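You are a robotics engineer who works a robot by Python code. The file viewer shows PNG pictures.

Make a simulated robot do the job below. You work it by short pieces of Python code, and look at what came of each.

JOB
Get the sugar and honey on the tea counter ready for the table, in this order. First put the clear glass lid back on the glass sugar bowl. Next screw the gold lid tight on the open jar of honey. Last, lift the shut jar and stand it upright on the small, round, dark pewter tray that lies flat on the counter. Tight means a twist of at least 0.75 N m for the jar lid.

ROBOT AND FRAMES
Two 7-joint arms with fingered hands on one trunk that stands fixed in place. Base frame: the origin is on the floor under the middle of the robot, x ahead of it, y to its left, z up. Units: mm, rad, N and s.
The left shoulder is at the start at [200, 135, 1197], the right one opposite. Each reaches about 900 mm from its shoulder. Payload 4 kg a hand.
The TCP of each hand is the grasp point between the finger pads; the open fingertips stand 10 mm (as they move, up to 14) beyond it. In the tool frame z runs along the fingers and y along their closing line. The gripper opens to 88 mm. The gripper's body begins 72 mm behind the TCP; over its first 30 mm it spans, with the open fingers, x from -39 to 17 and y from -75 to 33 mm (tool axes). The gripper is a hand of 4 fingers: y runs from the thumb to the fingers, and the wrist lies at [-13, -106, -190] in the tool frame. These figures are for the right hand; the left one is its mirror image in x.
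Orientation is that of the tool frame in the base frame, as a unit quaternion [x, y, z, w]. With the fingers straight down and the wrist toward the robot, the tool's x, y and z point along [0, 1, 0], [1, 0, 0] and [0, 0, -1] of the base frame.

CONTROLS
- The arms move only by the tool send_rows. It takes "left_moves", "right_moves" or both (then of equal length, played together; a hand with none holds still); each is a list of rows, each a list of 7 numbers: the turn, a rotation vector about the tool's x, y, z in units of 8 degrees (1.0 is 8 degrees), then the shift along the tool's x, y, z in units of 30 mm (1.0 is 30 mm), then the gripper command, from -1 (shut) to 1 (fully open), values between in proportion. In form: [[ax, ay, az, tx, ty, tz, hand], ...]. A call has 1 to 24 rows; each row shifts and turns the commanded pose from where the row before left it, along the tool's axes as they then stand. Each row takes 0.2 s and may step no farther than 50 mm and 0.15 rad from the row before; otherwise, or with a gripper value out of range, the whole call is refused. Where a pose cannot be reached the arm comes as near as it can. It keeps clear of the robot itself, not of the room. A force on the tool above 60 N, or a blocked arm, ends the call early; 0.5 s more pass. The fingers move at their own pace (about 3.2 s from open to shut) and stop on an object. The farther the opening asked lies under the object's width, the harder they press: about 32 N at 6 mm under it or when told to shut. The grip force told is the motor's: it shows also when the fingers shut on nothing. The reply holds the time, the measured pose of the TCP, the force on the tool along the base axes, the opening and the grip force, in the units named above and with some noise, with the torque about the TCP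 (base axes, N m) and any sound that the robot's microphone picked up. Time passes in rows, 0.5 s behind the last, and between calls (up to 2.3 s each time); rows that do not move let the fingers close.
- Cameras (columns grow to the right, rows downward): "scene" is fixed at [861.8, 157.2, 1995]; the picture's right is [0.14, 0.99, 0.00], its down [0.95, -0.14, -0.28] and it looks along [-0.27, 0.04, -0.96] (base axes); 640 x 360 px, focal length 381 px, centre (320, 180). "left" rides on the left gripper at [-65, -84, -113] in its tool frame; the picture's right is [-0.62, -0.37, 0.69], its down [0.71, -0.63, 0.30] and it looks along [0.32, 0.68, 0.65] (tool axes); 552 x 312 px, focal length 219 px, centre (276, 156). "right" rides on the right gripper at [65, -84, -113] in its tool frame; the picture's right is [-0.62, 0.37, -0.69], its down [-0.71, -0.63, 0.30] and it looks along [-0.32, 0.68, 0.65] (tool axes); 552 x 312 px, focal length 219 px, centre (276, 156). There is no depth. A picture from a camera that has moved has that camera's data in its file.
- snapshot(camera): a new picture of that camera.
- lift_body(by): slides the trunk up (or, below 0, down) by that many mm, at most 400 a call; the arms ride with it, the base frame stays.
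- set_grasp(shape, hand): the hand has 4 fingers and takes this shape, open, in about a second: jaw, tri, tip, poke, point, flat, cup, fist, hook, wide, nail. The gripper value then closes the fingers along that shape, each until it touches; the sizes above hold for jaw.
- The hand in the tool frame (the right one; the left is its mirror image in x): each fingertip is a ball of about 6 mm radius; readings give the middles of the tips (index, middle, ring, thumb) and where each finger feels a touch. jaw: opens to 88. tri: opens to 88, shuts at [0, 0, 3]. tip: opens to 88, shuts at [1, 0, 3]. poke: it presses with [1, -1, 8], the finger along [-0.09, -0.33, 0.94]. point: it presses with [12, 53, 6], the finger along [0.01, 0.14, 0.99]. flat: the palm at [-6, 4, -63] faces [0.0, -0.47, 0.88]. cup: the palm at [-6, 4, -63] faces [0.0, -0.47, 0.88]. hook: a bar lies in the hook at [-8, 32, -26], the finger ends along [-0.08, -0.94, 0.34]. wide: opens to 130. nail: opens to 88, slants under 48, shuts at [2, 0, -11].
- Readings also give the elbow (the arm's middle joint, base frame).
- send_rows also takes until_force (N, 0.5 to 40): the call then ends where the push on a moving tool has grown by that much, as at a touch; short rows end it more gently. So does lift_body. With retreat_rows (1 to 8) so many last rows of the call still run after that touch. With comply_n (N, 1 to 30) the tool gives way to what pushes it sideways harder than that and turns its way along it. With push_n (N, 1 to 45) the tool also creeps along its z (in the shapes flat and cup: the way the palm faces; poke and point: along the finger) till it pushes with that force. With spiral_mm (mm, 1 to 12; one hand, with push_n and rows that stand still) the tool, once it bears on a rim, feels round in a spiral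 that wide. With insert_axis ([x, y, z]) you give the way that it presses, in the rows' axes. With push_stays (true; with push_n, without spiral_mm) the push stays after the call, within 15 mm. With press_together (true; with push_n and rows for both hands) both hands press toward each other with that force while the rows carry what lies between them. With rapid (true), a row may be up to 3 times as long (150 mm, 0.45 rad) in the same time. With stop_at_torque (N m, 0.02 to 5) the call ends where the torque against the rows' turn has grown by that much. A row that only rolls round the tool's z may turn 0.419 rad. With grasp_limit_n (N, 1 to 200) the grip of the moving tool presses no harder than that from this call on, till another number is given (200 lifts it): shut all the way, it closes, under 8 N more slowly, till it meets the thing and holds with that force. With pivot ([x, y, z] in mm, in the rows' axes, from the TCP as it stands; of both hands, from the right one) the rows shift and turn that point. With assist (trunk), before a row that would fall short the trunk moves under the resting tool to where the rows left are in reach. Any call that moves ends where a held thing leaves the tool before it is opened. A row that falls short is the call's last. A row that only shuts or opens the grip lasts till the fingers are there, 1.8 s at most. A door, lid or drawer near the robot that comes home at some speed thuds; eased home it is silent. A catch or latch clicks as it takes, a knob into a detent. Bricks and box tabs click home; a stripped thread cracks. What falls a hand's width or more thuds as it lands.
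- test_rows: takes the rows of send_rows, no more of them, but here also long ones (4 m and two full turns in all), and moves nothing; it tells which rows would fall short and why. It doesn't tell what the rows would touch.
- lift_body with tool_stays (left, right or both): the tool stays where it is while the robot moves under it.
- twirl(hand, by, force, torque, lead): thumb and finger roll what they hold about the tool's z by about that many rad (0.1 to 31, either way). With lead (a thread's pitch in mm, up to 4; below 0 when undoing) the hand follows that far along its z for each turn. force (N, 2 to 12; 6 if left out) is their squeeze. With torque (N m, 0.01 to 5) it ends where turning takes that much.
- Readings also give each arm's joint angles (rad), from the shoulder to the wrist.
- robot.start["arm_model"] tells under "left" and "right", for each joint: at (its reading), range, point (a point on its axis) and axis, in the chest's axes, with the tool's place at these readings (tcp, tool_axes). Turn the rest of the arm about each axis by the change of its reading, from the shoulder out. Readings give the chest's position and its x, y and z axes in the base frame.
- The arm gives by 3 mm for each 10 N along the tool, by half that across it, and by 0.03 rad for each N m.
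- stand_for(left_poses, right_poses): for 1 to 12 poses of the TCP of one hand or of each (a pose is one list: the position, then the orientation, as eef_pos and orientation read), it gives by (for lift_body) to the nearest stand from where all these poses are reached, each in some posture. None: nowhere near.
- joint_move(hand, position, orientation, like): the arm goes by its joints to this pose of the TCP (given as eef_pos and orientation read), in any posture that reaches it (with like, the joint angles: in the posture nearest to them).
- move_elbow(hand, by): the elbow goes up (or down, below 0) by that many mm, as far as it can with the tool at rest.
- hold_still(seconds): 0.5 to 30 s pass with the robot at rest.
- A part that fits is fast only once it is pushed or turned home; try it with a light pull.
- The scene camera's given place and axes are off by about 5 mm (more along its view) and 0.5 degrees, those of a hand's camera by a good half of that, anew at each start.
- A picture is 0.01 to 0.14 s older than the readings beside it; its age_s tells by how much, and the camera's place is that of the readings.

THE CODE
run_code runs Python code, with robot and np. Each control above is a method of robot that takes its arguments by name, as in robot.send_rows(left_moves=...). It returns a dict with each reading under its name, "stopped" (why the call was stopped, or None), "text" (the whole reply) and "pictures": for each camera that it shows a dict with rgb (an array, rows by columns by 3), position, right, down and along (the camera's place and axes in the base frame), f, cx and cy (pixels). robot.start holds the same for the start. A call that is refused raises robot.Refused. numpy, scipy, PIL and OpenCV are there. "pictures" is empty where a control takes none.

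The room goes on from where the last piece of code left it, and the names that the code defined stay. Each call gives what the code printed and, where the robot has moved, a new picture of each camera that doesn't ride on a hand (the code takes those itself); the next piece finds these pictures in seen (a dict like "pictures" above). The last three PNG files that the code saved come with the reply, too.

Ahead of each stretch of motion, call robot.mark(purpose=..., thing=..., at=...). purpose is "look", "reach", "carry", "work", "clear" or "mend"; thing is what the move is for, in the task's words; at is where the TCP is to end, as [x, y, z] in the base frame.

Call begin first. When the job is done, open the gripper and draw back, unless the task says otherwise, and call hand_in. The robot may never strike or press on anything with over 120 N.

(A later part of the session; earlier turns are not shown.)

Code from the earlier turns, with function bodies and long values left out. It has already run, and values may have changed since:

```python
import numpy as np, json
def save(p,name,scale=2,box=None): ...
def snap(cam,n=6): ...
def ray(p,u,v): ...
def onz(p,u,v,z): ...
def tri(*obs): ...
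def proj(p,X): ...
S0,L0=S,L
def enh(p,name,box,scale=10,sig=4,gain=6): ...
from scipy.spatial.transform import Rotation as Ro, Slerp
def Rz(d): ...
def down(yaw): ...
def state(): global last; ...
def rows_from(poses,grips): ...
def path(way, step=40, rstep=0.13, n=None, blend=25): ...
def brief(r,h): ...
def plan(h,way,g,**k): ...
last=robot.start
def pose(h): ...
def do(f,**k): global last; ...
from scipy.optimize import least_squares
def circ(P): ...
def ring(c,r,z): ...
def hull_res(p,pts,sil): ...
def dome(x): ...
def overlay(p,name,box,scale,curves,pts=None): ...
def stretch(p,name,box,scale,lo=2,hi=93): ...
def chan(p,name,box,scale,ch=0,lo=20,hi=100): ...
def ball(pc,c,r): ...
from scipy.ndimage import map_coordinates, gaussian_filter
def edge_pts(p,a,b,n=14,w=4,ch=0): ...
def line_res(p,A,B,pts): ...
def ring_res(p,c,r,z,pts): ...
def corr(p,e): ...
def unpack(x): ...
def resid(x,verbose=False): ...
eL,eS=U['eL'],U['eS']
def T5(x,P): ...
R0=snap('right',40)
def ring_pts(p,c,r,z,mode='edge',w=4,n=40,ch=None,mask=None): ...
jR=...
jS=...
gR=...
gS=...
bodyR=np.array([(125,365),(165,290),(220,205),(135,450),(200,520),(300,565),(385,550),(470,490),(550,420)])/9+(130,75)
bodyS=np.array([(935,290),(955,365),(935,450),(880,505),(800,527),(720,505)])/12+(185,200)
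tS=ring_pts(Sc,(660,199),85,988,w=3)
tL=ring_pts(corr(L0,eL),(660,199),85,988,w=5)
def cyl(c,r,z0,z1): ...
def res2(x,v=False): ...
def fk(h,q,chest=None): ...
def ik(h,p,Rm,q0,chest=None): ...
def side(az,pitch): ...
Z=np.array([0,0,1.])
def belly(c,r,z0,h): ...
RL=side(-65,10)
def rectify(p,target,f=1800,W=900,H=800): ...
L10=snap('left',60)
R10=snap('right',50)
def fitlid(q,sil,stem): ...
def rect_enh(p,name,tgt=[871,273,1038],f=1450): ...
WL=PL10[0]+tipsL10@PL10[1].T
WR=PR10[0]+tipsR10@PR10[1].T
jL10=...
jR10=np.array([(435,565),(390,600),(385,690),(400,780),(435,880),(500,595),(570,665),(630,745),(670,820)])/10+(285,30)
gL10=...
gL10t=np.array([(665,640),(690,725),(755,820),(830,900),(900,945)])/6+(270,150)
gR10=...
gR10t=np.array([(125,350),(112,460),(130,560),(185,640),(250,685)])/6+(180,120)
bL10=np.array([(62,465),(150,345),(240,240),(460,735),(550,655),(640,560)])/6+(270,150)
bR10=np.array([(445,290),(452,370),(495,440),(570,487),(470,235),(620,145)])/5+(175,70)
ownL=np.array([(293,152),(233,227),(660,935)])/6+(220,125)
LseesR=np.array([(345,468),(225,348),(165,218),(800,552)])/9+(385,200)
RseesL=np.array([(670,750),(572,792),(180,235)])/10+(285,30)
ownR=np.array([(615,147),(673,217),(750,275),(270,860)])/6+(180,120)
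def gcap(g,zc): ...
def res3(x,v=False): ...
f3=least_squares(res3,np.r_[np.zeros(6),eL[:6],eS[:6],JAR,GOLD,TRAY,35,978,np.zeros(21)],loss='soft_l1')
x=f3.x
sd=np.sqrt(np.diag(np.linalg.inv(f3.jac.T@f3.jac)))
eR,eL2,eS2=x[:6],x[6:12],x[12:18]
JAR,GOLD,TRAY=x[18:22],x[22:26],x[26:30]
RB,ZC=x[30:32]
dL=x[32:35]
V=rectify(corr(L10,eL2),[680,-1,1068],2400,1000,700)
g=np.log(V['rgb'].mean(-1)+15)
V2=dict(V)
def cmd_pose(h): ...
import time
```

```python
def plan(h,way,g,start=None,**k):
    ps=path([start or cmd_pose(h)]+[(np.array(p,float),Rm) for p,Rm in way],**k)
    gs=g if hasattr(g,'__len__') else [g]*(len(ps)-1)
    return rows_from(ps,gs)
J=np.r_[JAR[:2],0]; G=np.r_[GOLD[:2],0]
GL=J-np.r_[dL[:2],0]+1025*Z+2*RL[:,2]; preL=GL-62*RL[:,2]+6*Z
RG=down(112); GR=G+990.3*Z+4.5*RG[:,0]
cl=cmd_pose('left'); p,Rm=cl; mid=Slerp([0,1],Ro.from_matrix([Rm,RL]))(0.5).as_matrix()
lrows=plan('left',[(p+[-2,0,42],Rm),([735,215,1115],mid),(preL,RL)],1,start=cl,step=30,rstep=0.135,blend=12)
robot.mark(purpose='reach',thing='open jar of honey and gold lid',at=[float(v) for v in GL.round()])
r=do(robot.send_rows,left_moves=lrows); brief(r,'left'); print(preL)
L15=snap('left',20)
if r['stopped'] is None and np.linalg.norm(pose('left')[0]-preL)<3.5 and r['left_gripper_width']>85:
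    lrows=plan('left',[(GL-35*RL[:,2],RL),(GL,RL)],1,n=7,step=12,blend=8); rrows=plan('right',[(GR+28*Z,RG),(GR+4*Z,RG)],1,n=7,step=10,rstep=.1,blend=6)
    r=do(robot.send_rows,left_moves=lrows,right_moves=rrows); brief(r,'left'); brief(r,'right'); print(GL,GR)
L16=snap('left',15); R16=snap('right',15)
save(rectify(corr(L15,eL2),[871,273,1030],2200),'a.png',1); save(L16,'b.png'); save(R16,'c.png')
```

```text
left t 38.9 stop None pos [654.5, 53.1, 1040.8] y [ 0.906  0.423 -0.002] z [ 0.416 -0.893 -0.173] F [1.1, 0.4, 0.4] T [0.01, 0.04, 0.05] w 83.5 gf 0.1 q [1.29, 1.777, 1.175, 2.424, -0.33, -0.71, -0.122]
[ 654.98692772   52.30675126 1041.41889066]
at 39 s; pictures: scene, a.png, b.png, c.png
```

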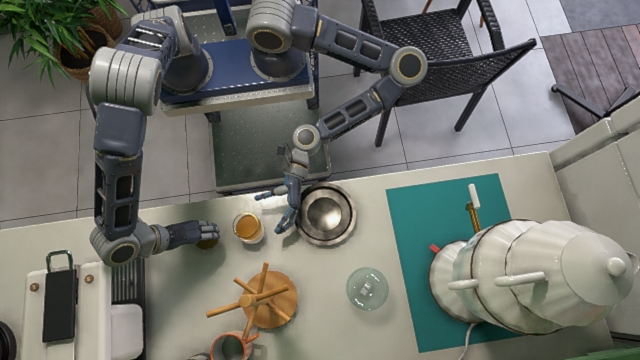

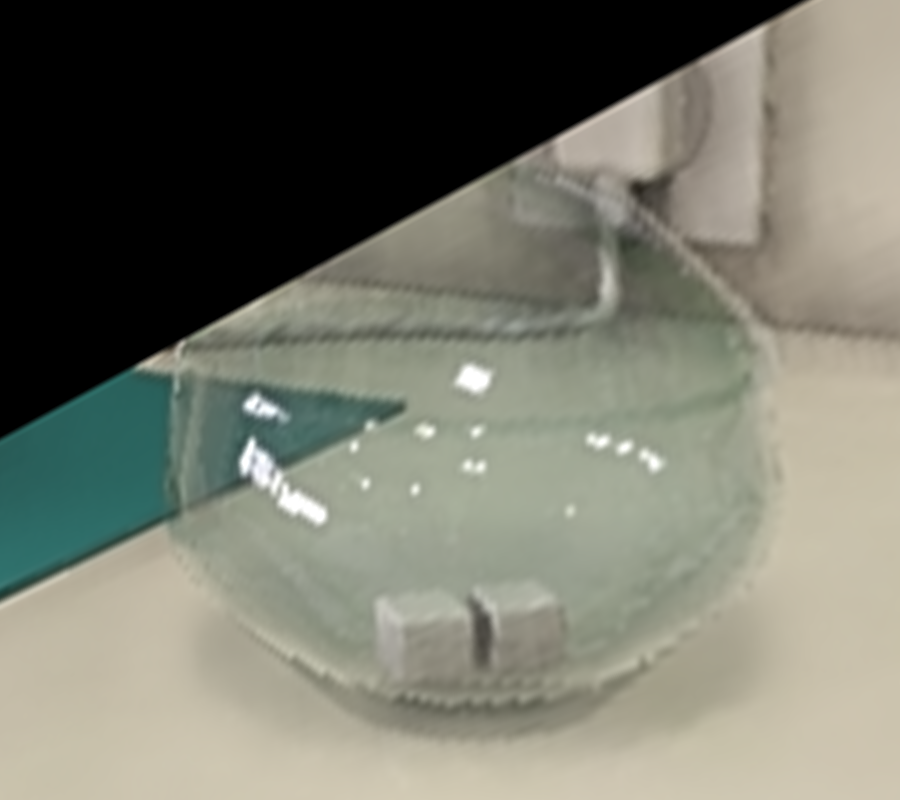

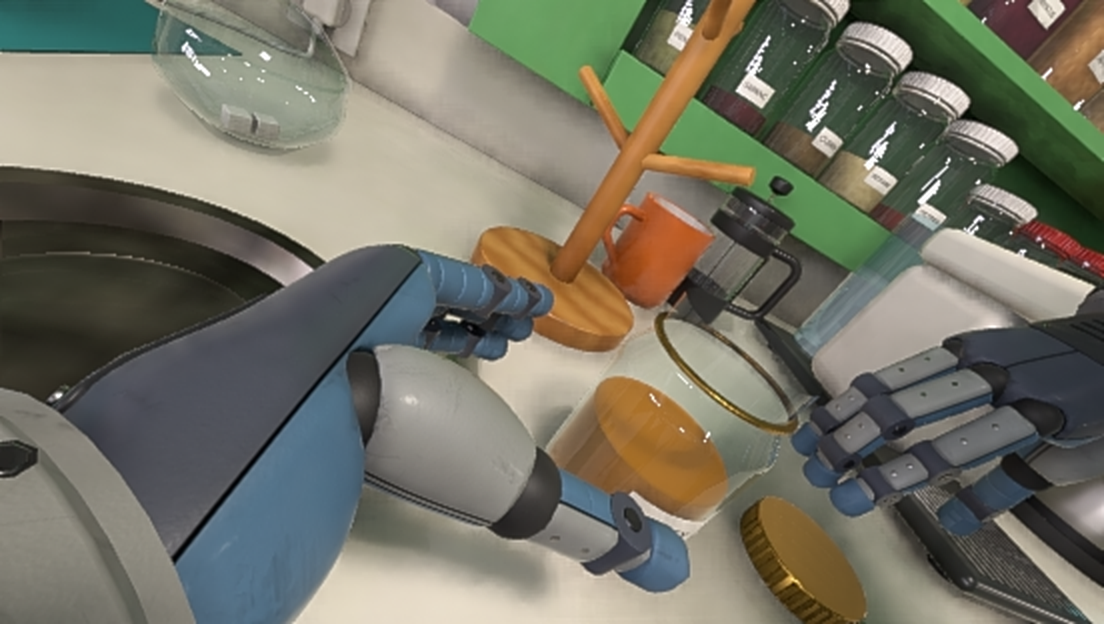

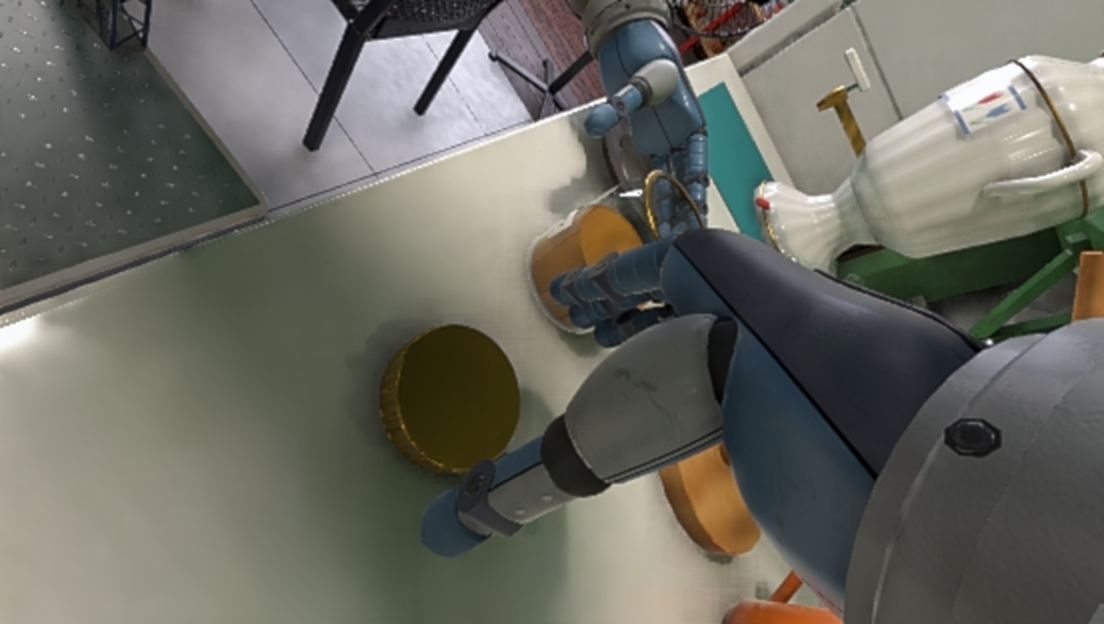

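```python
print(robot.test_rows(left_moves=[[0,0,0,0,0,0,1]])['text'])
last['left_fingertips']=[[-5.1, 48.7, 2.2], [9.0, 49.6, 3.4], [23.0, 50.5, 0.2], [0.3, -49.9, 0.4]]
cl=cmd_pose('left'); print(cl[0])
lrows=plan('left',[(GL-35*RL[:,2],RL),(GL,RL)],1,start=cl,n=8,step=12,blend=8); rrows=plan('right',[(GR+28*Z,RG),(GR+0.5*Z,RG)],1,n=8,step=10,rstep=.1,blend=6)
r=do(robot.send_rows,left_moves=lrows,right_moves=rrows); brief(r,'left'); brief(r,'right'); print(GL,GR,r.get('left_touch'),r.get('right_touch'),r['right_fingertips'])
L16=snap('left',15); R16=snap('right',15)
save(rectify(corr(L16,eL2),[680,-120,995],1800,900,600),'a.png',1); save(L16,'b.png'); save(R16,'c.png')
```

```text
every row is in reach
left fingertips at the last pose, as now bent (base frame): [[701.0, 70.0, 1047.0], [701.0, 72.0, 1032.0], [699.0, 77.0, 1019.0], [610.0, 30.0, 1041.0]]
[ 655.02228515   52.20563814 1041.49846335]
left t 40.9 stop None pos [681.8, -2.7, 1024.8] y [ 0.906  0.423 -0.003] z [ 0.416 -0.892 -0.175] F [0.1, -0.7, -0.4] T [-0.03, 0.0, 0.02] w 83.5 gf 0.0 q [1.07, 1.808, 1.176, 2.33, -0.356, -0.845, -0.084]
right t 40.9 stop None pos [674.7, -121.4, 991.5] y [-0.377  0.926 -0.006] z [ 0.001 -0.006 -1.   ] F [0.5, -0.2, -0.2] T [-0.02, 0.02, 0.04] w 87.7 gf 0.1 q [-0.127, 0.904, -0.419, 1.587, 0.885, 1.302, -2.681]
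[ 680.79118764   -3.03066273 1024.65270364] [ 676.20068526 -121.36816689  990.3       ] None None [[5.3, 48.7, 2.5], [-8.6, 50.2, 2.9], [-23.4, 50.2, -0.4], [-0.2, -50.1, 1.0]]
at 41 s; pictures: scene, a.png, b.png, c.png
```

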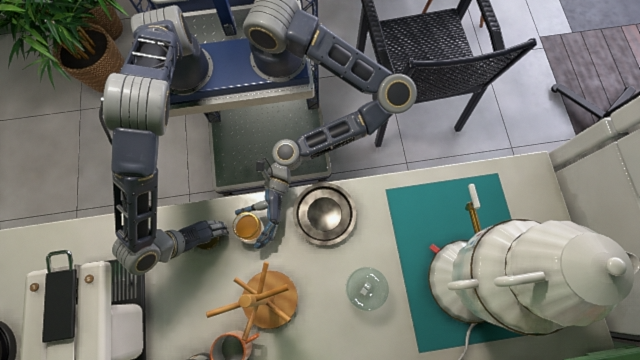

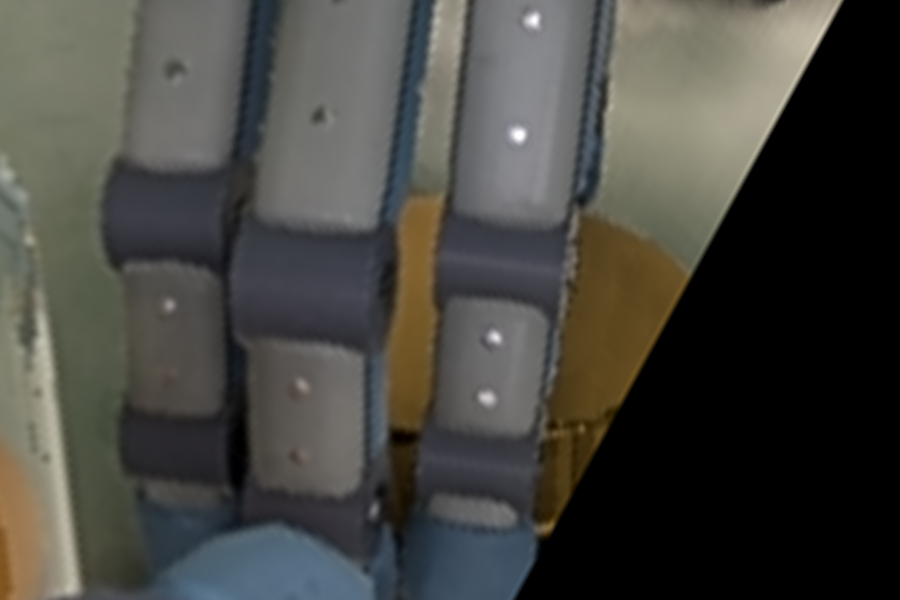

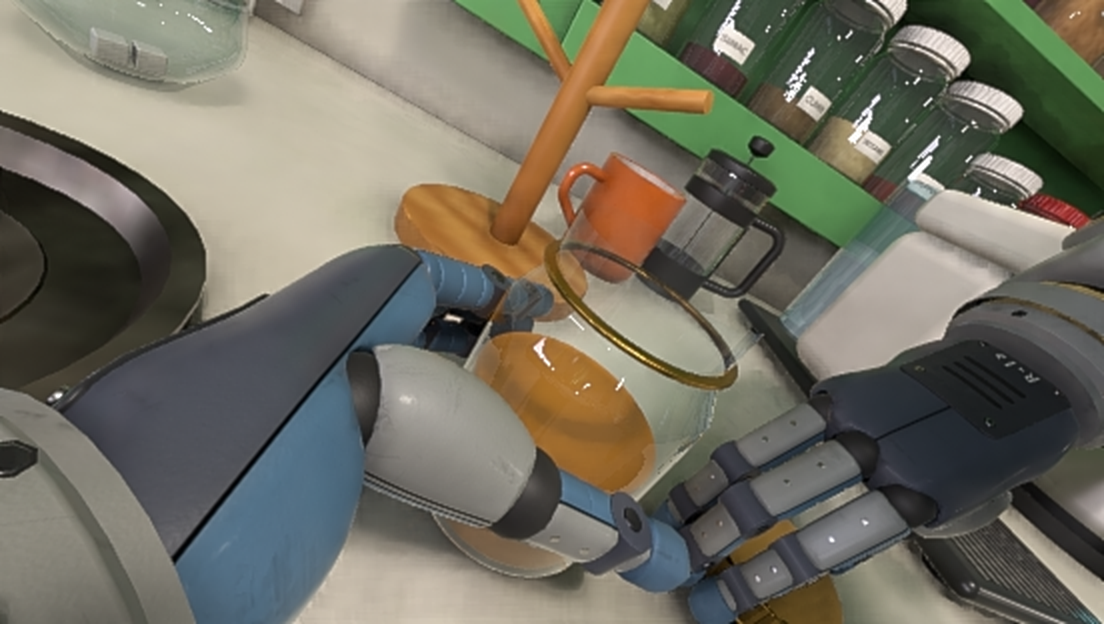

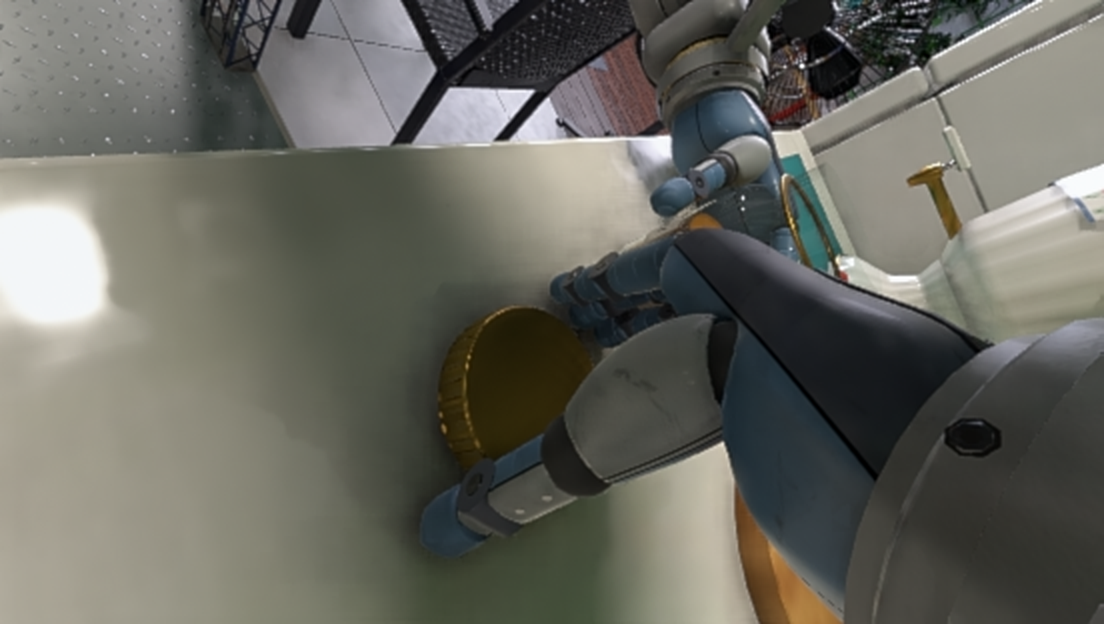

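```python
q=corr(R16,eR)
overlay(q,'a.png',(200,125,330,285),6,[ring(GOLD[:2],GOLD[3],GOLD[2]),ring(GOLD[:2],GOLD[3],ZC)])
q=corr(L16,eL2)
overlay(q,'b.png',(205,85,400,300),5,[ring(JAR[:2]-dL[:2],JAR[3],JAR[2]),ring(JAR[:2]-dL[:2],29.5,1081),ring(JAR[:2]-dL[:2],RB,ZC)])
```

```text
at 41 s; pictures: a.png, b.png
```

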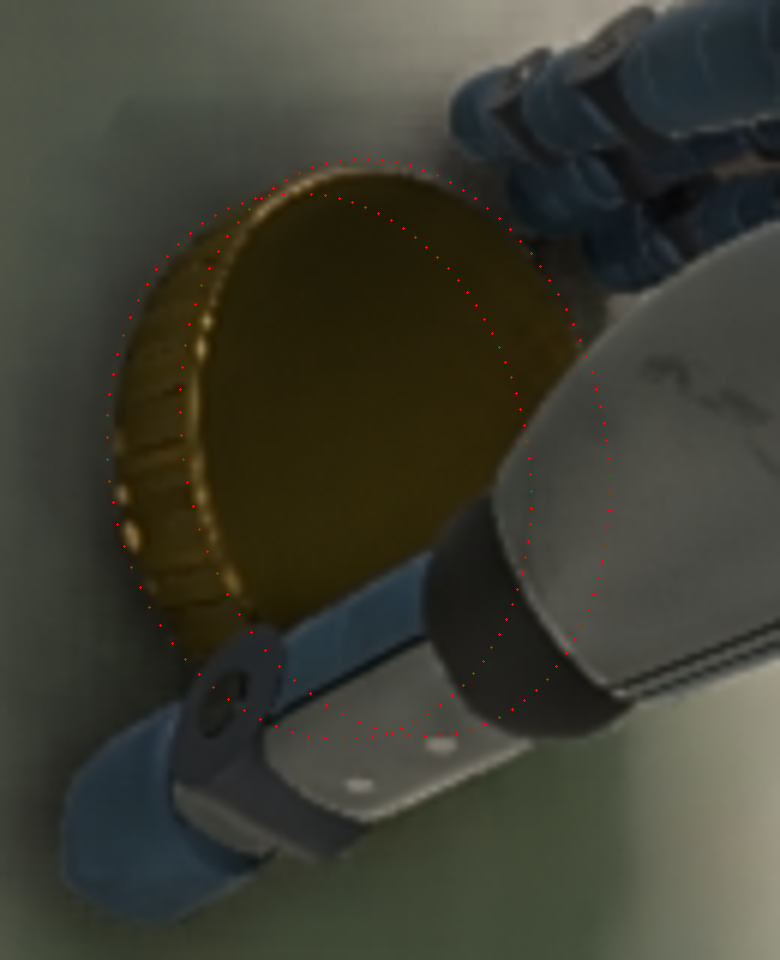

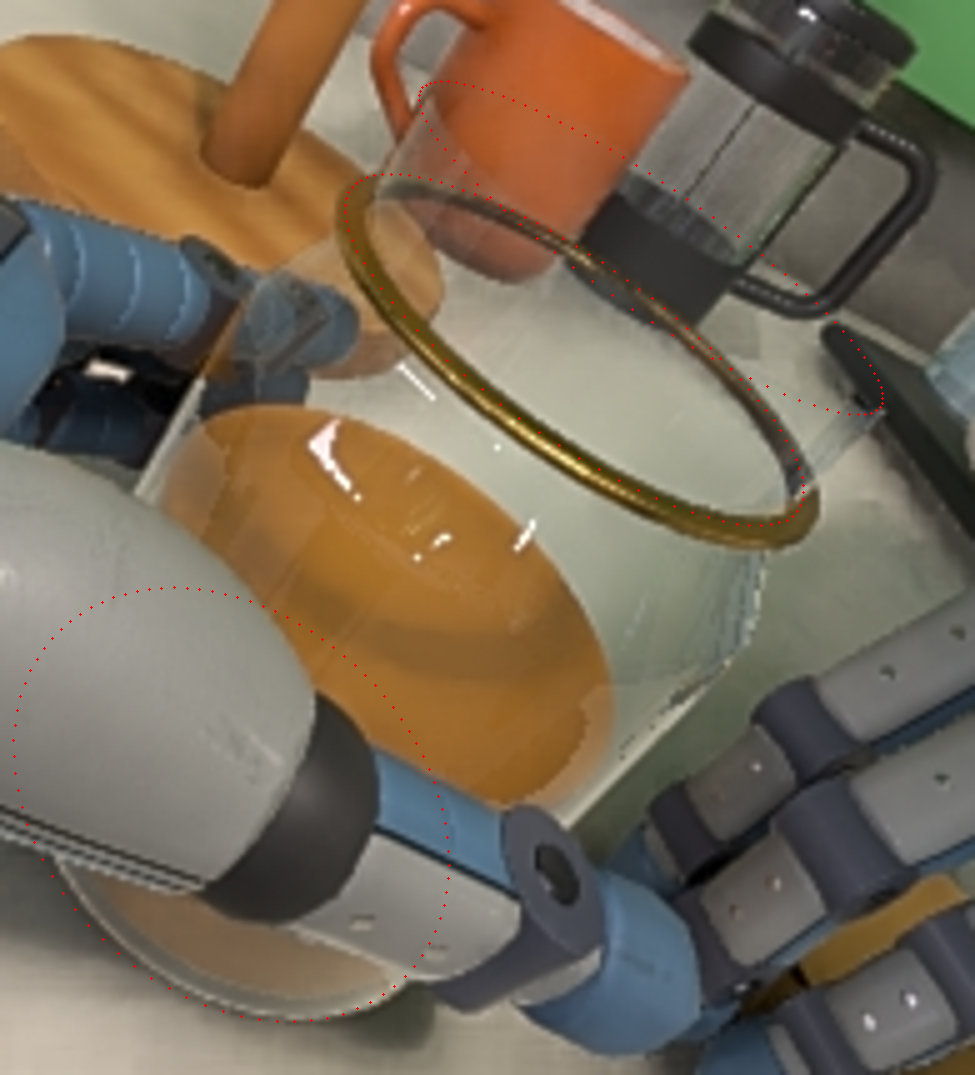

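```python
r=do(robot.send_rows,right_moves=[[0,0,0,-0.5/30,0,1.1/30,1]]*2,until_force=2); brief(r,'right')
r=do(robot.send_rows,left_moves=[[0,0,0,0,0,0,-1]]*2,right_moves=[[0,0,0,0,0,0,-1]]*2,grasp_limit_n=200); brief(r,'left'); brief(r,'right')
for h in('left','right'): print(r[h+'_fingertips'],r.get(h+'_touch'),r.get(h+'_mean force'))
L17=snap('left',20); R17=snap('right',20); PL17=pose('left'); PR17=pose('right')
overlay(corr(R17,eR),'a.png',(200,125,330,285),6,[ring(GOLD[:2],GOLD[3],GOLD[2]),ring(GOLD[:2],GOLD[3],ZC)])
overlay(corr(L17,eL2),'b.png',(205,85,400,300),5,[ring(JAR[:2]-dL[:2],JAR[3],JAR[2]),ring(JAR[:2]-dL[:2],29.5,1081),ring(JAR[:2]-dL[:2],RB,ZC)])
```

```text
right t 42.1 stop stopped in row 2 (right hand): the force on the tool changed by as much as was asked; the commanded pose now lies on the row's line, as far along as the tool got pos [677.0, -121.0, 989.6] y [-0.377  0.926 -0.004] z [-0.001 -0.004 -1.   ] F [0.1, 0.2, 1.6] T [0.04, 0.01, 0.01] w 87.5 gf 0.0 q [-0.124, 0.911, -0.417, 1.578, 0.887, 1.304, -2.679]
left t 44.3 stop None pos [681.6, -2.9, 1025.0] y [ 0.906  0.422 -0.001] z [ 0.416 -0.892 -0.177] F [-1.0, -0.7, 0.6] T [0.04, -0.06, -0.01] w 60.0 gf 31.8 q [1.07, 1.81, 1.176, 2.33, -0.358, -0.845, -0.086]
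right t 44.3 stop None pos [676.7, -120.9, 989.7] y [-0.377  0.926 -0.002] z [ 0.002 -0.002 -1.   ] F [1.0, -0.3, 1.1] T [0.0, 0.02, -0.01] w 46.5 gf 32.0 q [-0.124, 0.911, -0.415, 1.578, 0.885, 1.306, -2.679]
[[-3.9, 37.9, 4.1], [9.7, 38.4, 3.4], [23.5, 39.4, 0.0], [-0.7, -37.8, 2.7]] [[-4.5, 35.1, -0.4], [10.2, 35.2, 3.3], [23.0, 36.0, -0.4], [-1.1, -34.9, -0.4]] [-0.04, -0.48, 0.2]
[[6.0, 35.0, 2.3], [-9.5, 35.5, 3.4], [-23.6, 31.1, 0.1], [0.6, -32.9, 3.0]] [[5.0, 32.2, 2.5], [-9.4, 33.5, 3.3], [-21.3, 27.5, -0.2], [0.4, -29.7, 2.2]] [0.15, 0.11, 1.27]
at 44 s; pictures: scene, a.png, b.png
```

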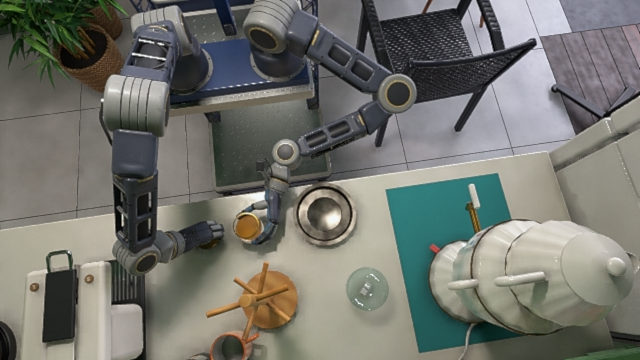

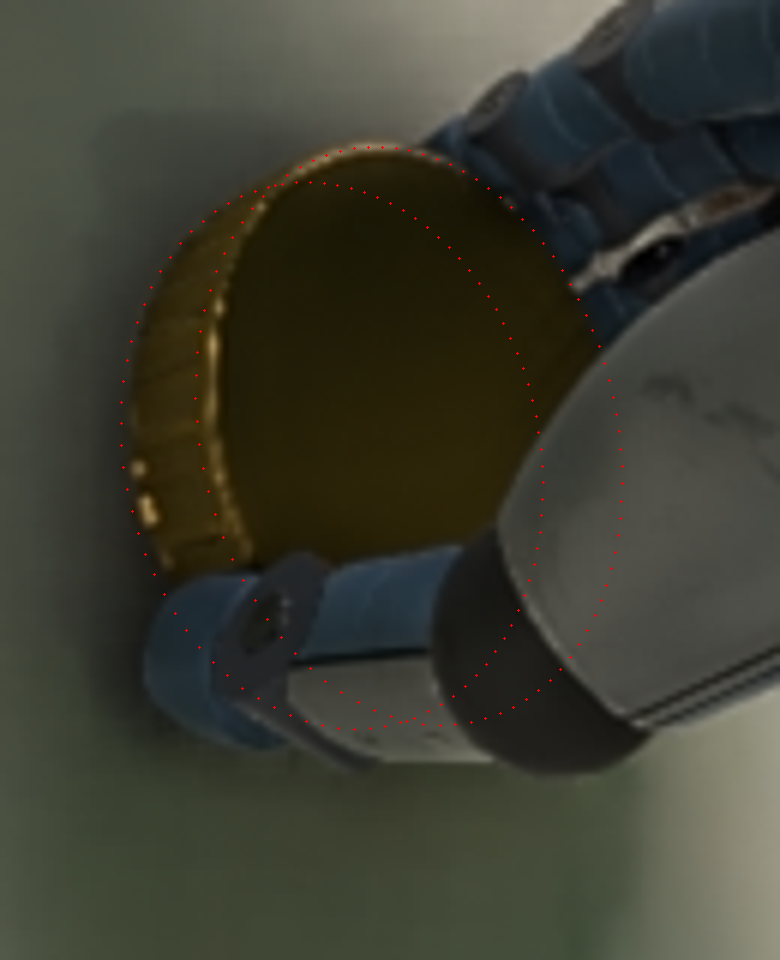

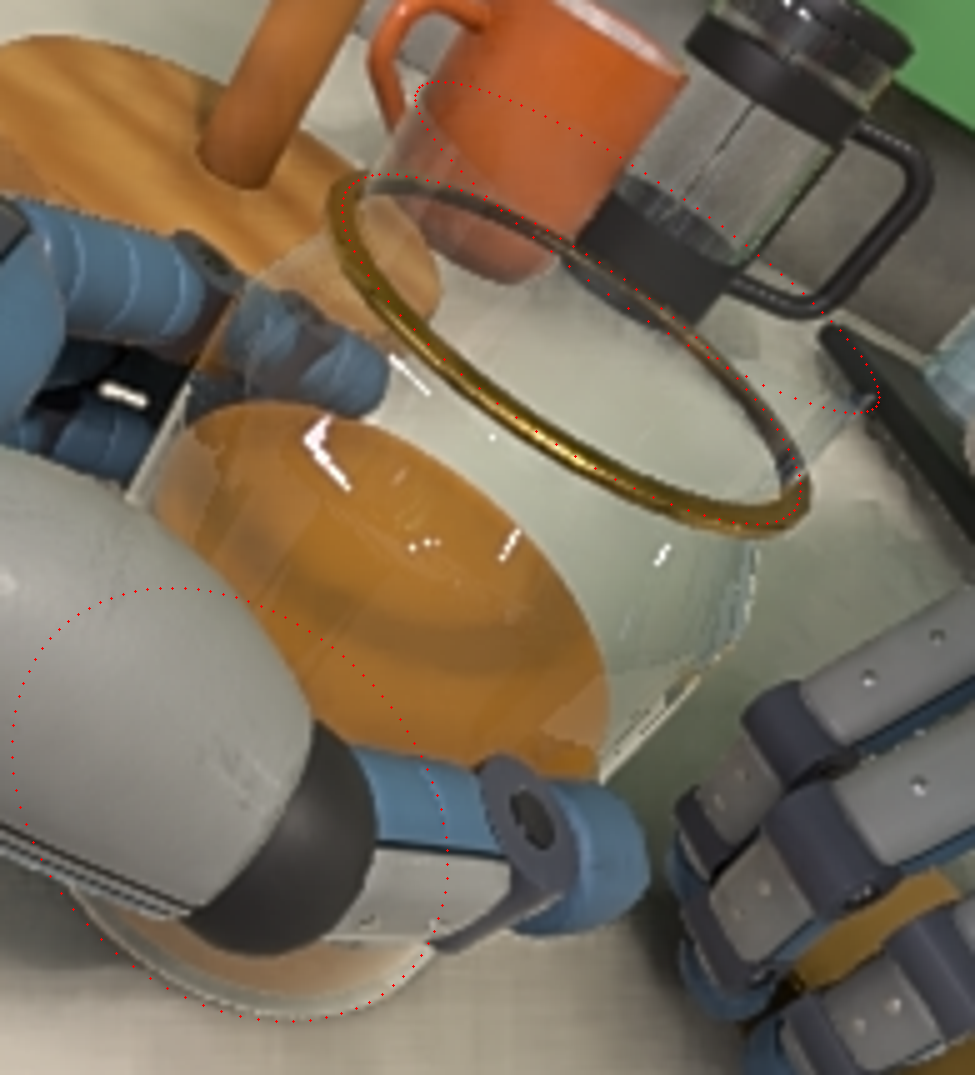

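```python
print(circ(np.array(last['right_touch'],float)),circ(np.array(last['right_fingertips'],float)))
offG=np.array([-4.2,1.3,0]); J=np.array([681.2,0.8,0]); R1=down(120)
over=J+1096*Z-R1@offG
robot.mark(purpose='carry',thing='gold lid',at=[float(v) for v in (over-14*Z).round()])
cr=cmd_pose('right'); p,Rm=cr
rows=plan('right',[(p+[0,3,45],down(114)),(np.array([p[0],-95,1108]),down(117)),(over+[0,-8,11],R1),(over,R1)],-1,start=cr,step=21,blend=9)
print(len(rows),robot.test_rows(right_moves=rows)['text'])
r=do(robot.send_rows,right_moves=rows); brief(r,'right'); brief(r,'left'); print(over,r['right_fingertips'],r.get('right_touch'),r.get("right joints allow a turn about the tool's z of"),r['left_fingertips'])
L18=snap('left',30); R18=snap('right',30); PR18=pose('right')
VL=rectify(corr(L18,eL2),[681,0,1078],1700,1000,600); VR=rectify(corr(R18,eR),[681,0,1080],1900,1000,900)
save(VL,'a.png',1); VR['rgb']=255*(VR['rgb']/255)**.65; save(VR,'b.png',1)
```

```text
(array([-3.2,  1.8]), np.float64(31.7), np.float64(0.34)) (array([-4.6,  1.5]), np.float64(34.8), np.float64(0.33))
12 every row is in reach
right fingertips at the last pose, as now bent (base frame): [[656.0, 25.0, 1093.0], [669.0, 34.0, 1093.0], [684.0, 36.0, 1096.0], [694.0, -32.0, 1093.0]]
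right t 47.1 stop None pos [678.9, -1.5, 1094.0] y [-0.502  0.865 -0.001] z [-0.001 -0.002 -1.   ] F [0.1, -0.7, 0.7] T [-0.04, 0.01, -0.05] w 46.1 gf 32.0 q [-0.325, 0.744, -0.368, 1.491, 0.805, 1.415, -2.419]
left t 47.1 stop None pos [681.5, -2.9, 1025.1] y [ 0.906  0.422 -0.001] z [ 0.416 -0.892 -0.177] F [-1.0, -0.4, 2.1] T [0.02, -0.03, 0.01] w 61.6 gf 31.5 q [1.07, 1.808, 1.176, 2.33, -0.356, -0.845, -0.086]
[ 678.2126933    -2.42583302 1096.        ] [[6.5, 34.6, 3.3], [-9.0, 36.3, 3.6], [-22.8, 31.2, 0.2], [0.6, -32.9, 3.0]] [[4.0, 32.4, 3.6], [-9.2, 32.9, 3.0], [-20.4, 27.8, -0.4], [-0.4, -29.7, 2.6]] [1.92, -1.92] [[-3.9, 37.9, 4.1], [9.7, 38.4, 3.4], [23.5, 39.4, 0.0], [0.0, -38.4, 2.3]]
at 47 s; pictures: scene, a.png, b.png
```

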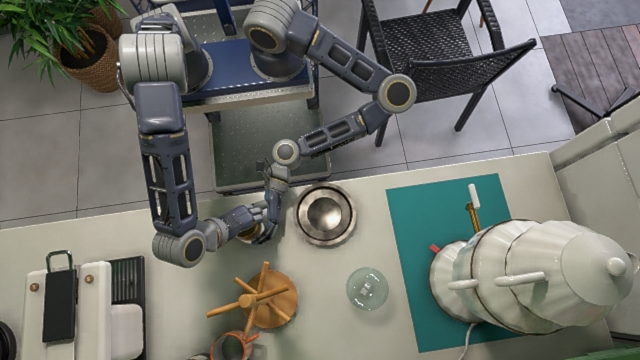

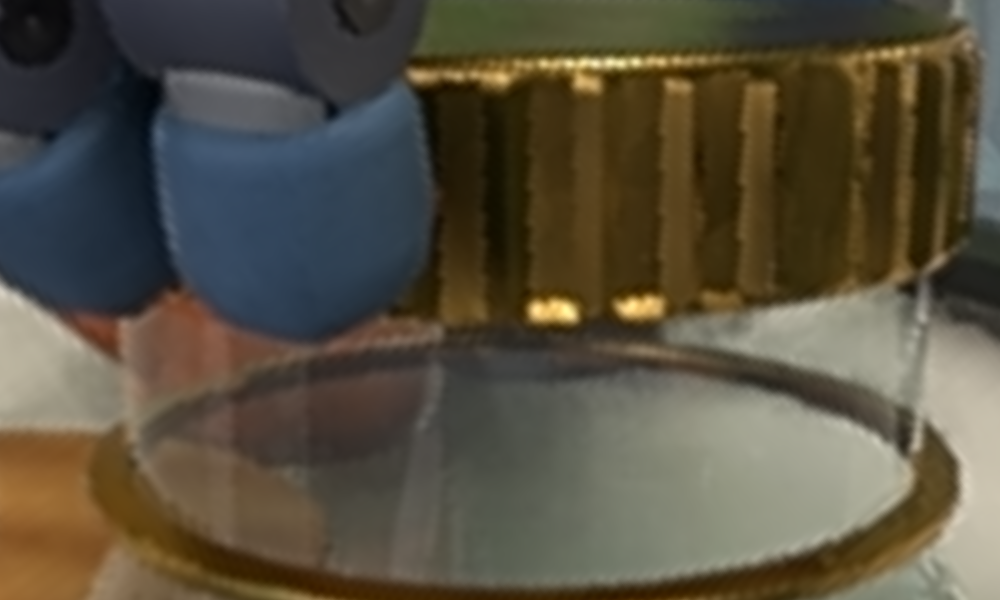

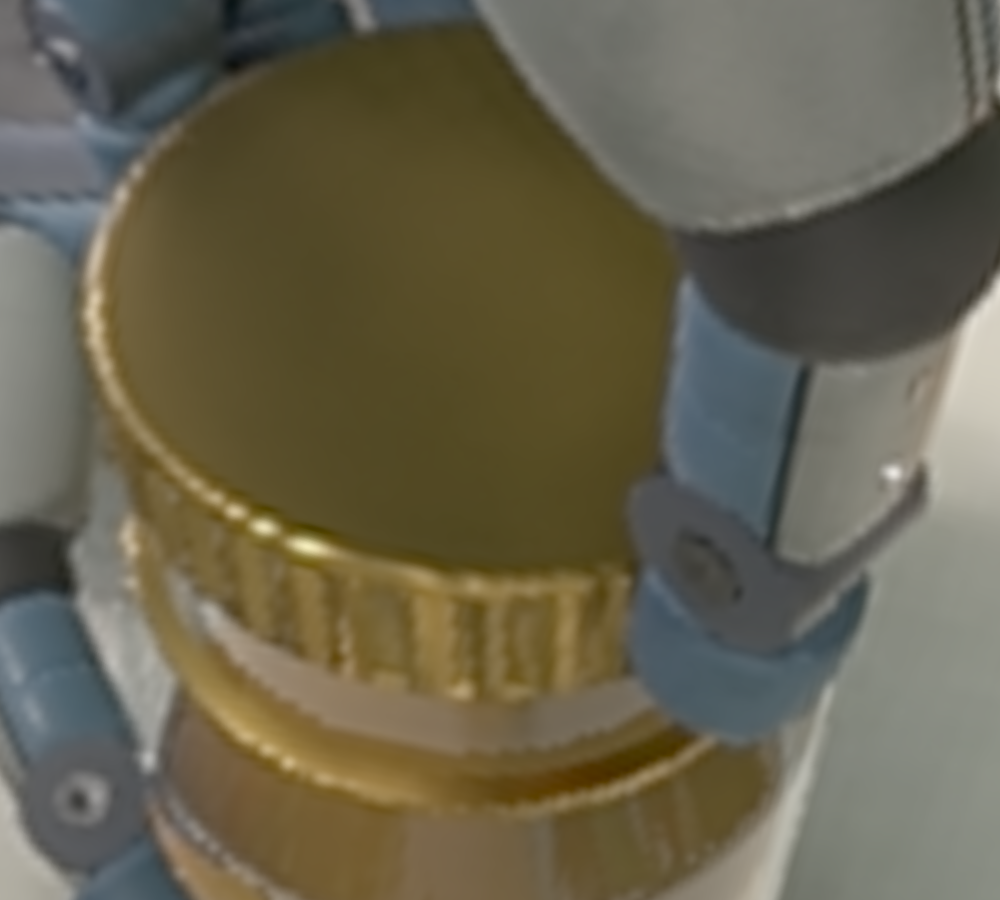

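```python
def torus(c,R_,r_,z): return np.vstack([ring(c,R_+r_*np.cos(a),z+r_*np.sin(a)) for a in np.linspace(-np.pi/2,np.pi/2,9)])
rgL=np.array([(88,475),(105,525),(170,570),(961,480),(945,525),(880,570),(120,428),(930,425),(500,333)],float)
ldL=np.array([(980,40),(977,140),(972,235),(930,272),(850,295),(750,312),(650,322),(550,327),(440,323)],float)
rgR=np.array([(125,545),(140,630),(190,705),(290,772),(400,805),(500,812),(600,795),(700,755)],float)
ldR=np.array([(82,300),(100,220),(160,135),(260,62),(370,28),(460,20),(100,410),(135,510),(200,600),(300,668),(400,696),(500,702),(600,688)],float)
def res4(x):
    vl=dict(VL); vl['position']=VL['position']+x[8:11]
    T=torus(x[:2],x[6],1.5,x[2]); C=gcap([x[3],x[4],x[5]+14,x[7]],x[5])
    return np.r_[hull_res(vl,T,rgL)/4,hull_res(vl,C,ldL)/4,hull_res(VR,T,rgR)/4,hull_res(VR,C,ldR)/4,(x[6]-30.6)/.3,(x[7]-32.2)/.3,(x[8:]-dL)/1.5]
f4=least_squares(res4,[681,0,1067,681,0,1085,30.6,32.2,0,0,0]); print(f4.x.round(1),f4.fun.round(1)); print('lid-neck',(f4.x[3:6]-f4.x[:3]).round(1),'in tool',(PR18[1].T@(f4.x[3:6]-PR18[0])).round(1))
```

```text
[ 678.9    1.9 1070.2  680.3    1.8 1087.7   30.3   32.2   -0.2    3.     3.4] [ 0.5  0.4 -0.8  0.  -0.3 -1.6 -1.5 -0.5 -1.2  1.2  0.   0.3 -0.5 -0.4  0.   0.5  0.9  0.3  0.4  1.4  1.1 -0.5 -1.1 -0.6 -0.1  1.7 -0.2  0.3  0.4  1.2 -0.
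 -1.2 -0.3 -1.5 -0.6  0.6  0.3 -0.1 -0.4 -0.9  0.1 -0.5  1.4  2. ]
lid-neck [ 1.4 -0.1 17.5] in tool [-2.9  2.1  6.3]
at 47 s; pictures: none, as the robot has not moved
```

```python
p,Rm=pose('right')
ps=[(p,Rm)]+[(p+[-0.9,0.2,-k],Rm) for k in (2.5,5.5,8.5,11.5,14.5,17.5,20)]
r=do(robot.send_rows,right_moves=rows_from(ps,[-1]*7),until_force=6); brief(r,'right'); brief(r,'left'); print([ (k,r[k]) for k in r if 'sound' in k])
def look(tag=''):
    global VL,VR
    Lx=snap('left',12); Rx=snap('right',12)
    VL=rectify(corr(Lx,eL2),[680,0,1066],1400,1000,760); VR=rectify(corr(Rx,eR),[681,0,1070],1500,1000,900)
    save(VL,'a.png',1); V_=dict(VR); V_['rgb']=255*(VR['rgb']/255)**.7; save(V_,'b.png',1); return Lx,Rx
L19,R19=look()
```

```text
right t 48.9 stop stopped in row 7 (right hand): the force on the tool changed by as much as was asked; the commanded pose now lies on the row's line, as far along as the tool got pos [678.2, -1.9, 1084.7] y [-0.502  0.865 -0.001] z [-0.001 -0.002 -1.   ] F [-0.3, 0.9, 1.3] T [-0.01, 0.0, 0.02] w 46.1 gf 31.9 q [-0.335, 0.761, -0.386, 1.504, 0.824, 1.403, -2.443]
left t 48.9 stop stopped in row 7 (right hand): the force on the tool changed by as much as was asked; the commanded pose now lies on the row's line, as far along as the tool got pos [681.7, -2.5, 1025.1] y [ 0.907  0.421 -0.001] z [ 0.414 -0.893 -0.175] F [0.6, -0.3, 2.1] T [0.01, -0.04, 0.0] w 59.8 gf 32.1 q [1.07, 1.812, 1.175, 2.328, -0.36, -0.845, -0.086]
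[]
at 49 s; pictures: scene, a.png, b.png
```

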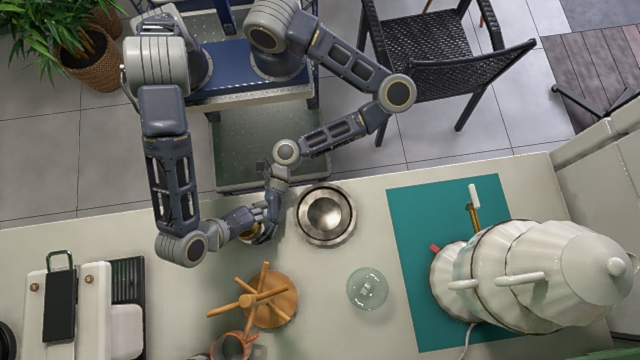

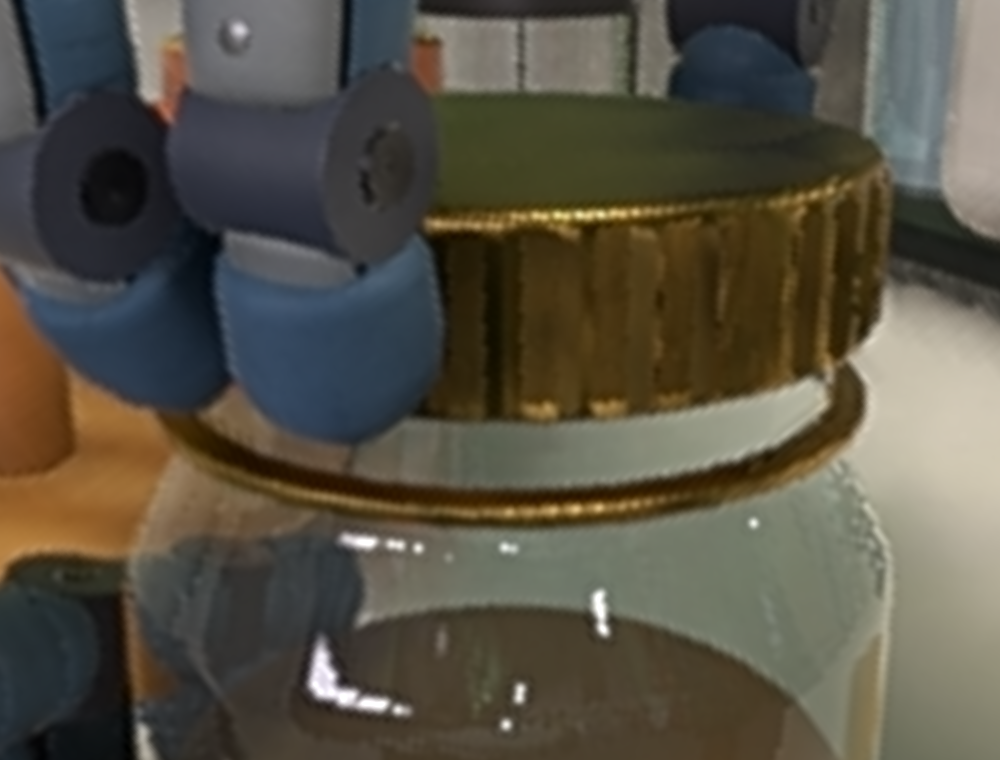

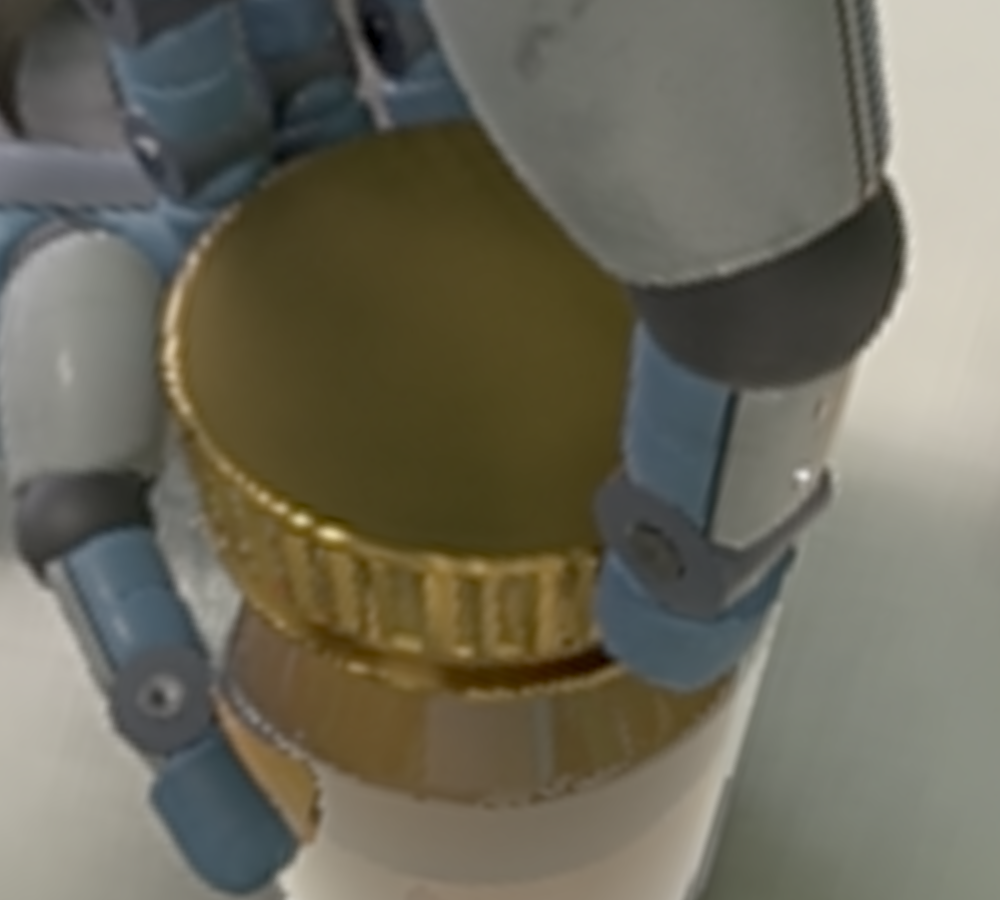

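```python
print({k:v for k,v in last.items() if 'allow' in k})
piv=[-3.8,1.6,0]
for n in (14,18,22,24):
    print(n*8.5,robot.test_rows(right_moves=[[0,0,8.5/8,0,0,0,-1]]*n)['text'])
q=np.array(last['right_joint angles']); p,Rm=pose('right')
for a in range(0,201,10):
    q,e=ik('right',p,down(120-a),q)
    if a%20==0: print(a,q.round(2),fk('right',q)[2][[3,5]].round().tolist())
print(fk('left',last['left_joint angles'])[2].round().tolist(),L19['position'])
```

```text
{"left joints allow a turn about the tool's z of": [5.585, -3.665], "right joints allow a turn about the tool's z of": [6.283, -1.92]}
119.0 every row is in reach
right fingertips at the last pose, as now bent (base frame): [[711.0, 4.0, 1080.0], [713.0, -11.0, 1080.0], [709.0, -25.0, 1083.0], [644.0, -2.0, 1080.0]]
153.0 every row is in reach
right fingertips at the last pose, as now bent (base frame): [[709.0, -16.0, 1080.0], [703.0, -30.0, 1080.0], [691.0, -39.0, 1083.0], [650.0, 16.0, 1080.0]]
187.0 every row is in reach
right fingertips at the last pose, as now bent (base frame): [[696.0, -31.0, 1080.0], [683.0, -39.0, 1080.0], [668.0, -40.0, 1083.0], [665.0, 28.0, 1080.0]]
204.0 every row is in reach
right fingertips at the last pose, as now bent (base frame): [[687.0, -36.0, 1080.0], [672.0, -39.0, 1080.0], [658.0, -36.0, 1083.0], [675.0, 31.0, 1080.0]]
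0 [-0.33  0.76 -0.38  1.5   0.83  1.4  -2.44] [[464.0, -58.0, 1434.0], [742.0, -87.0, 1275.0]]
20 [-0.36  0.69 -0.42  1.66  0.99  1.22 -2.29] [[445.0, -60.0, 1454.0], [709.0, -104.0, 1275.0]]
40 [-0.4   0.61 -0.46  1.81  1.15  1.02 -2.15] [[424.0, -59.0, 1473.0], [672.0, -108.0, 1275.0]]
60 [-0.46  0.54 -0.49  1.95  1.32  0.79 -2.01] [[400.0, -55.0, 1489.0], [636.0, -100.0, 1275.0]]
80 [-0.55  0.49 -0.5   2.06  1.51  0.54 -1.87] [[379.0, -48.0, 1501.0], [605.0, -80.0, 1275.0]]
100 [-0.65  0.45 -0.51  2.12  1.72  0.28 -1.73] [[361.0, -37.0, 1507.0], [583.0, -50.0, 1275.0]]
120 [-0.71  0.44 -0.47  2.12  1.9  -0.   -1.56] [[352.0, -28.0, 1509.0], [572.0, -14.0, 1274.0]]
140 [-0.74  0.46 -0.41  2.07  2.12 -0.29 -1.44] [[353.0, -17.0, 1504.0], [574.0, 23.0, 1274.0]]
160 [-0.76  0.52 -0.38  1.97  2.33 -0.56 -1.32] [[361.0, -1.0, 1494.0], [589.0, 57.0, 1275.0]]
180 [-0.77  0.59 -0.38  1.83  2.52 -0.81 -1.19] [[375.0, 15.0, 1478.0], [614.0, 84.0, 1275.0]]
200 [-0.76  0.67 -0.39  1.68  2.69 -1.05 -1.05] [[393.0, 27.0, 1458.0], [647.0, 100.0, 1275.0]]
[[201.0, 135.0, 1047.0], [201.0, 135.0, 1197.0], [251.0, 227.0, 1172.0], [397.0, 423.0, 1098.0], [453.0, 333.0, 1071.0], [505.0, 124.0, 1047.0], [566.0, 92.0, 1038.0]] [ 561.5   52.5 1111.1]
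at 49 s; pictures: scene
```

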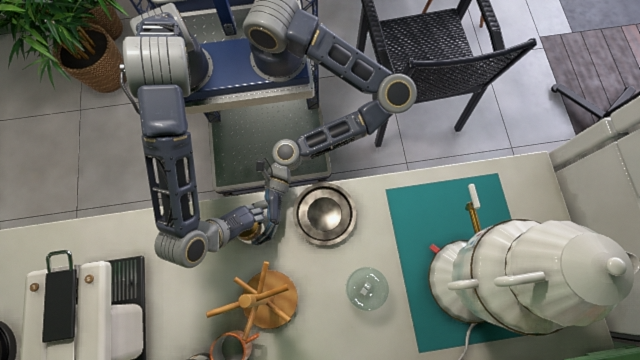

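```python
robot.mark(purpose='work',thing='gold lid',at=[683,4,1081])
r=do(robot.send_rows,right_moves=[[0,0,8.5/8,0,0,0,-1]]*22,pivot=piv,push_n=7,stop_at_torque=0.7); brief(r,'right'); brief(r,'left'); print(r['text'])
L20,R20=look()
```

```text
right t 53.8 stop None pos [683.8, 4.4, 1081.3] y [ 0.392 -0.92   0.001] z [ 0.004  0.001 -1.   ] F [0.0, -0.9, 6.6] T [0.0, 0.01, 0.05] w 46.1 gf 32.4 q [-0.813, 0.646, -0.44, 1.759, 2.63, -0.881, -1.175]
left t 53.8 stop None pos [681.4, -2.5, 1025.1] y [0.907 0.421 0.   ] z [ 0.415 -0.893 -0.177] F [-1.2, -0.5, 0.3] T [-0.01, -0.06, -0.08] w 59.8 gf 31.6 q [1.07, 1.81, 1.175, 2.328, -0.358, -0.841, -0.084]
t: 53.8
left_eef_pos: [681.4, -2.5, 1025.1]
left_orientation: [0.413, 0.647, -0.345, 0.541]
left_contact_force: [-1.2, -0.5, 0.3]
left_ft_torque: [-0.01, -0.06, -0.08]
left_gripper_width: 59.8
left_gripper_force: 31.6
left_shape: jaw
left_fingertips: [[-4.7, 37.9, 4.3], [9.7, 38.4, 3.4], [23.5, 39.4, 0.0], [0.0, -38.4, 2.3]]
left_touch: [[-5.2, 34.8, 0.3], [10.0, 35.3, 3.2], [23.4, 35.9, -0.3], [0.1, -35.3, 0.1]]
left_joint angles: [1.07, 1.81, 1.175, 2.328, -0.358, -0.841, -0.084]
left_elbow: [396.6, 422.9, 1096.1]
right_eef_pos: [683.8, 4.4, 1081.3]
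right_orientation: [0.98, 0.2, 0.002, 0.0]
right_contact_force: [0.0, -0.9, 6.6]
right_ft_torque: [0.0, 0.01, 0.05]
right_gripper_width: 46.1
right_gripper_force: 32.4
right_shape: jaw
right_fingertips: [[5.1, 32.9, 2.5], [-7.4, 36.4, 2.6], [-22.8, 31.2, 0.2], [0.6, -32.9, 3.0]]
right_touch: [[3.8, 32.3, 2.6], [-8.4, 31.6, 3.2], [-20.7, 27.7, -0.8], [0.0, -29.6, 1.4]]
right_joint angles: [-0.813, 0.646, -0.44, 1.759, 2.63, -0.881, -1.175]
right_elbow: [378.9, 32.8, 1468.3]
right joints allow a turn about the tool's z of: [4.538, -5.061]
trunk travel left (down, up): [-653.0, 117.0]
chest position: [201.7, 0.4, 1196.9]
chest axes: [[1.0, 0.0, -0.0013], [0.0, 1.0, -0.0004], [0.0013, 0.0004, 1.0]]
at 54 s; pictures: scene, a.png, b.png
```

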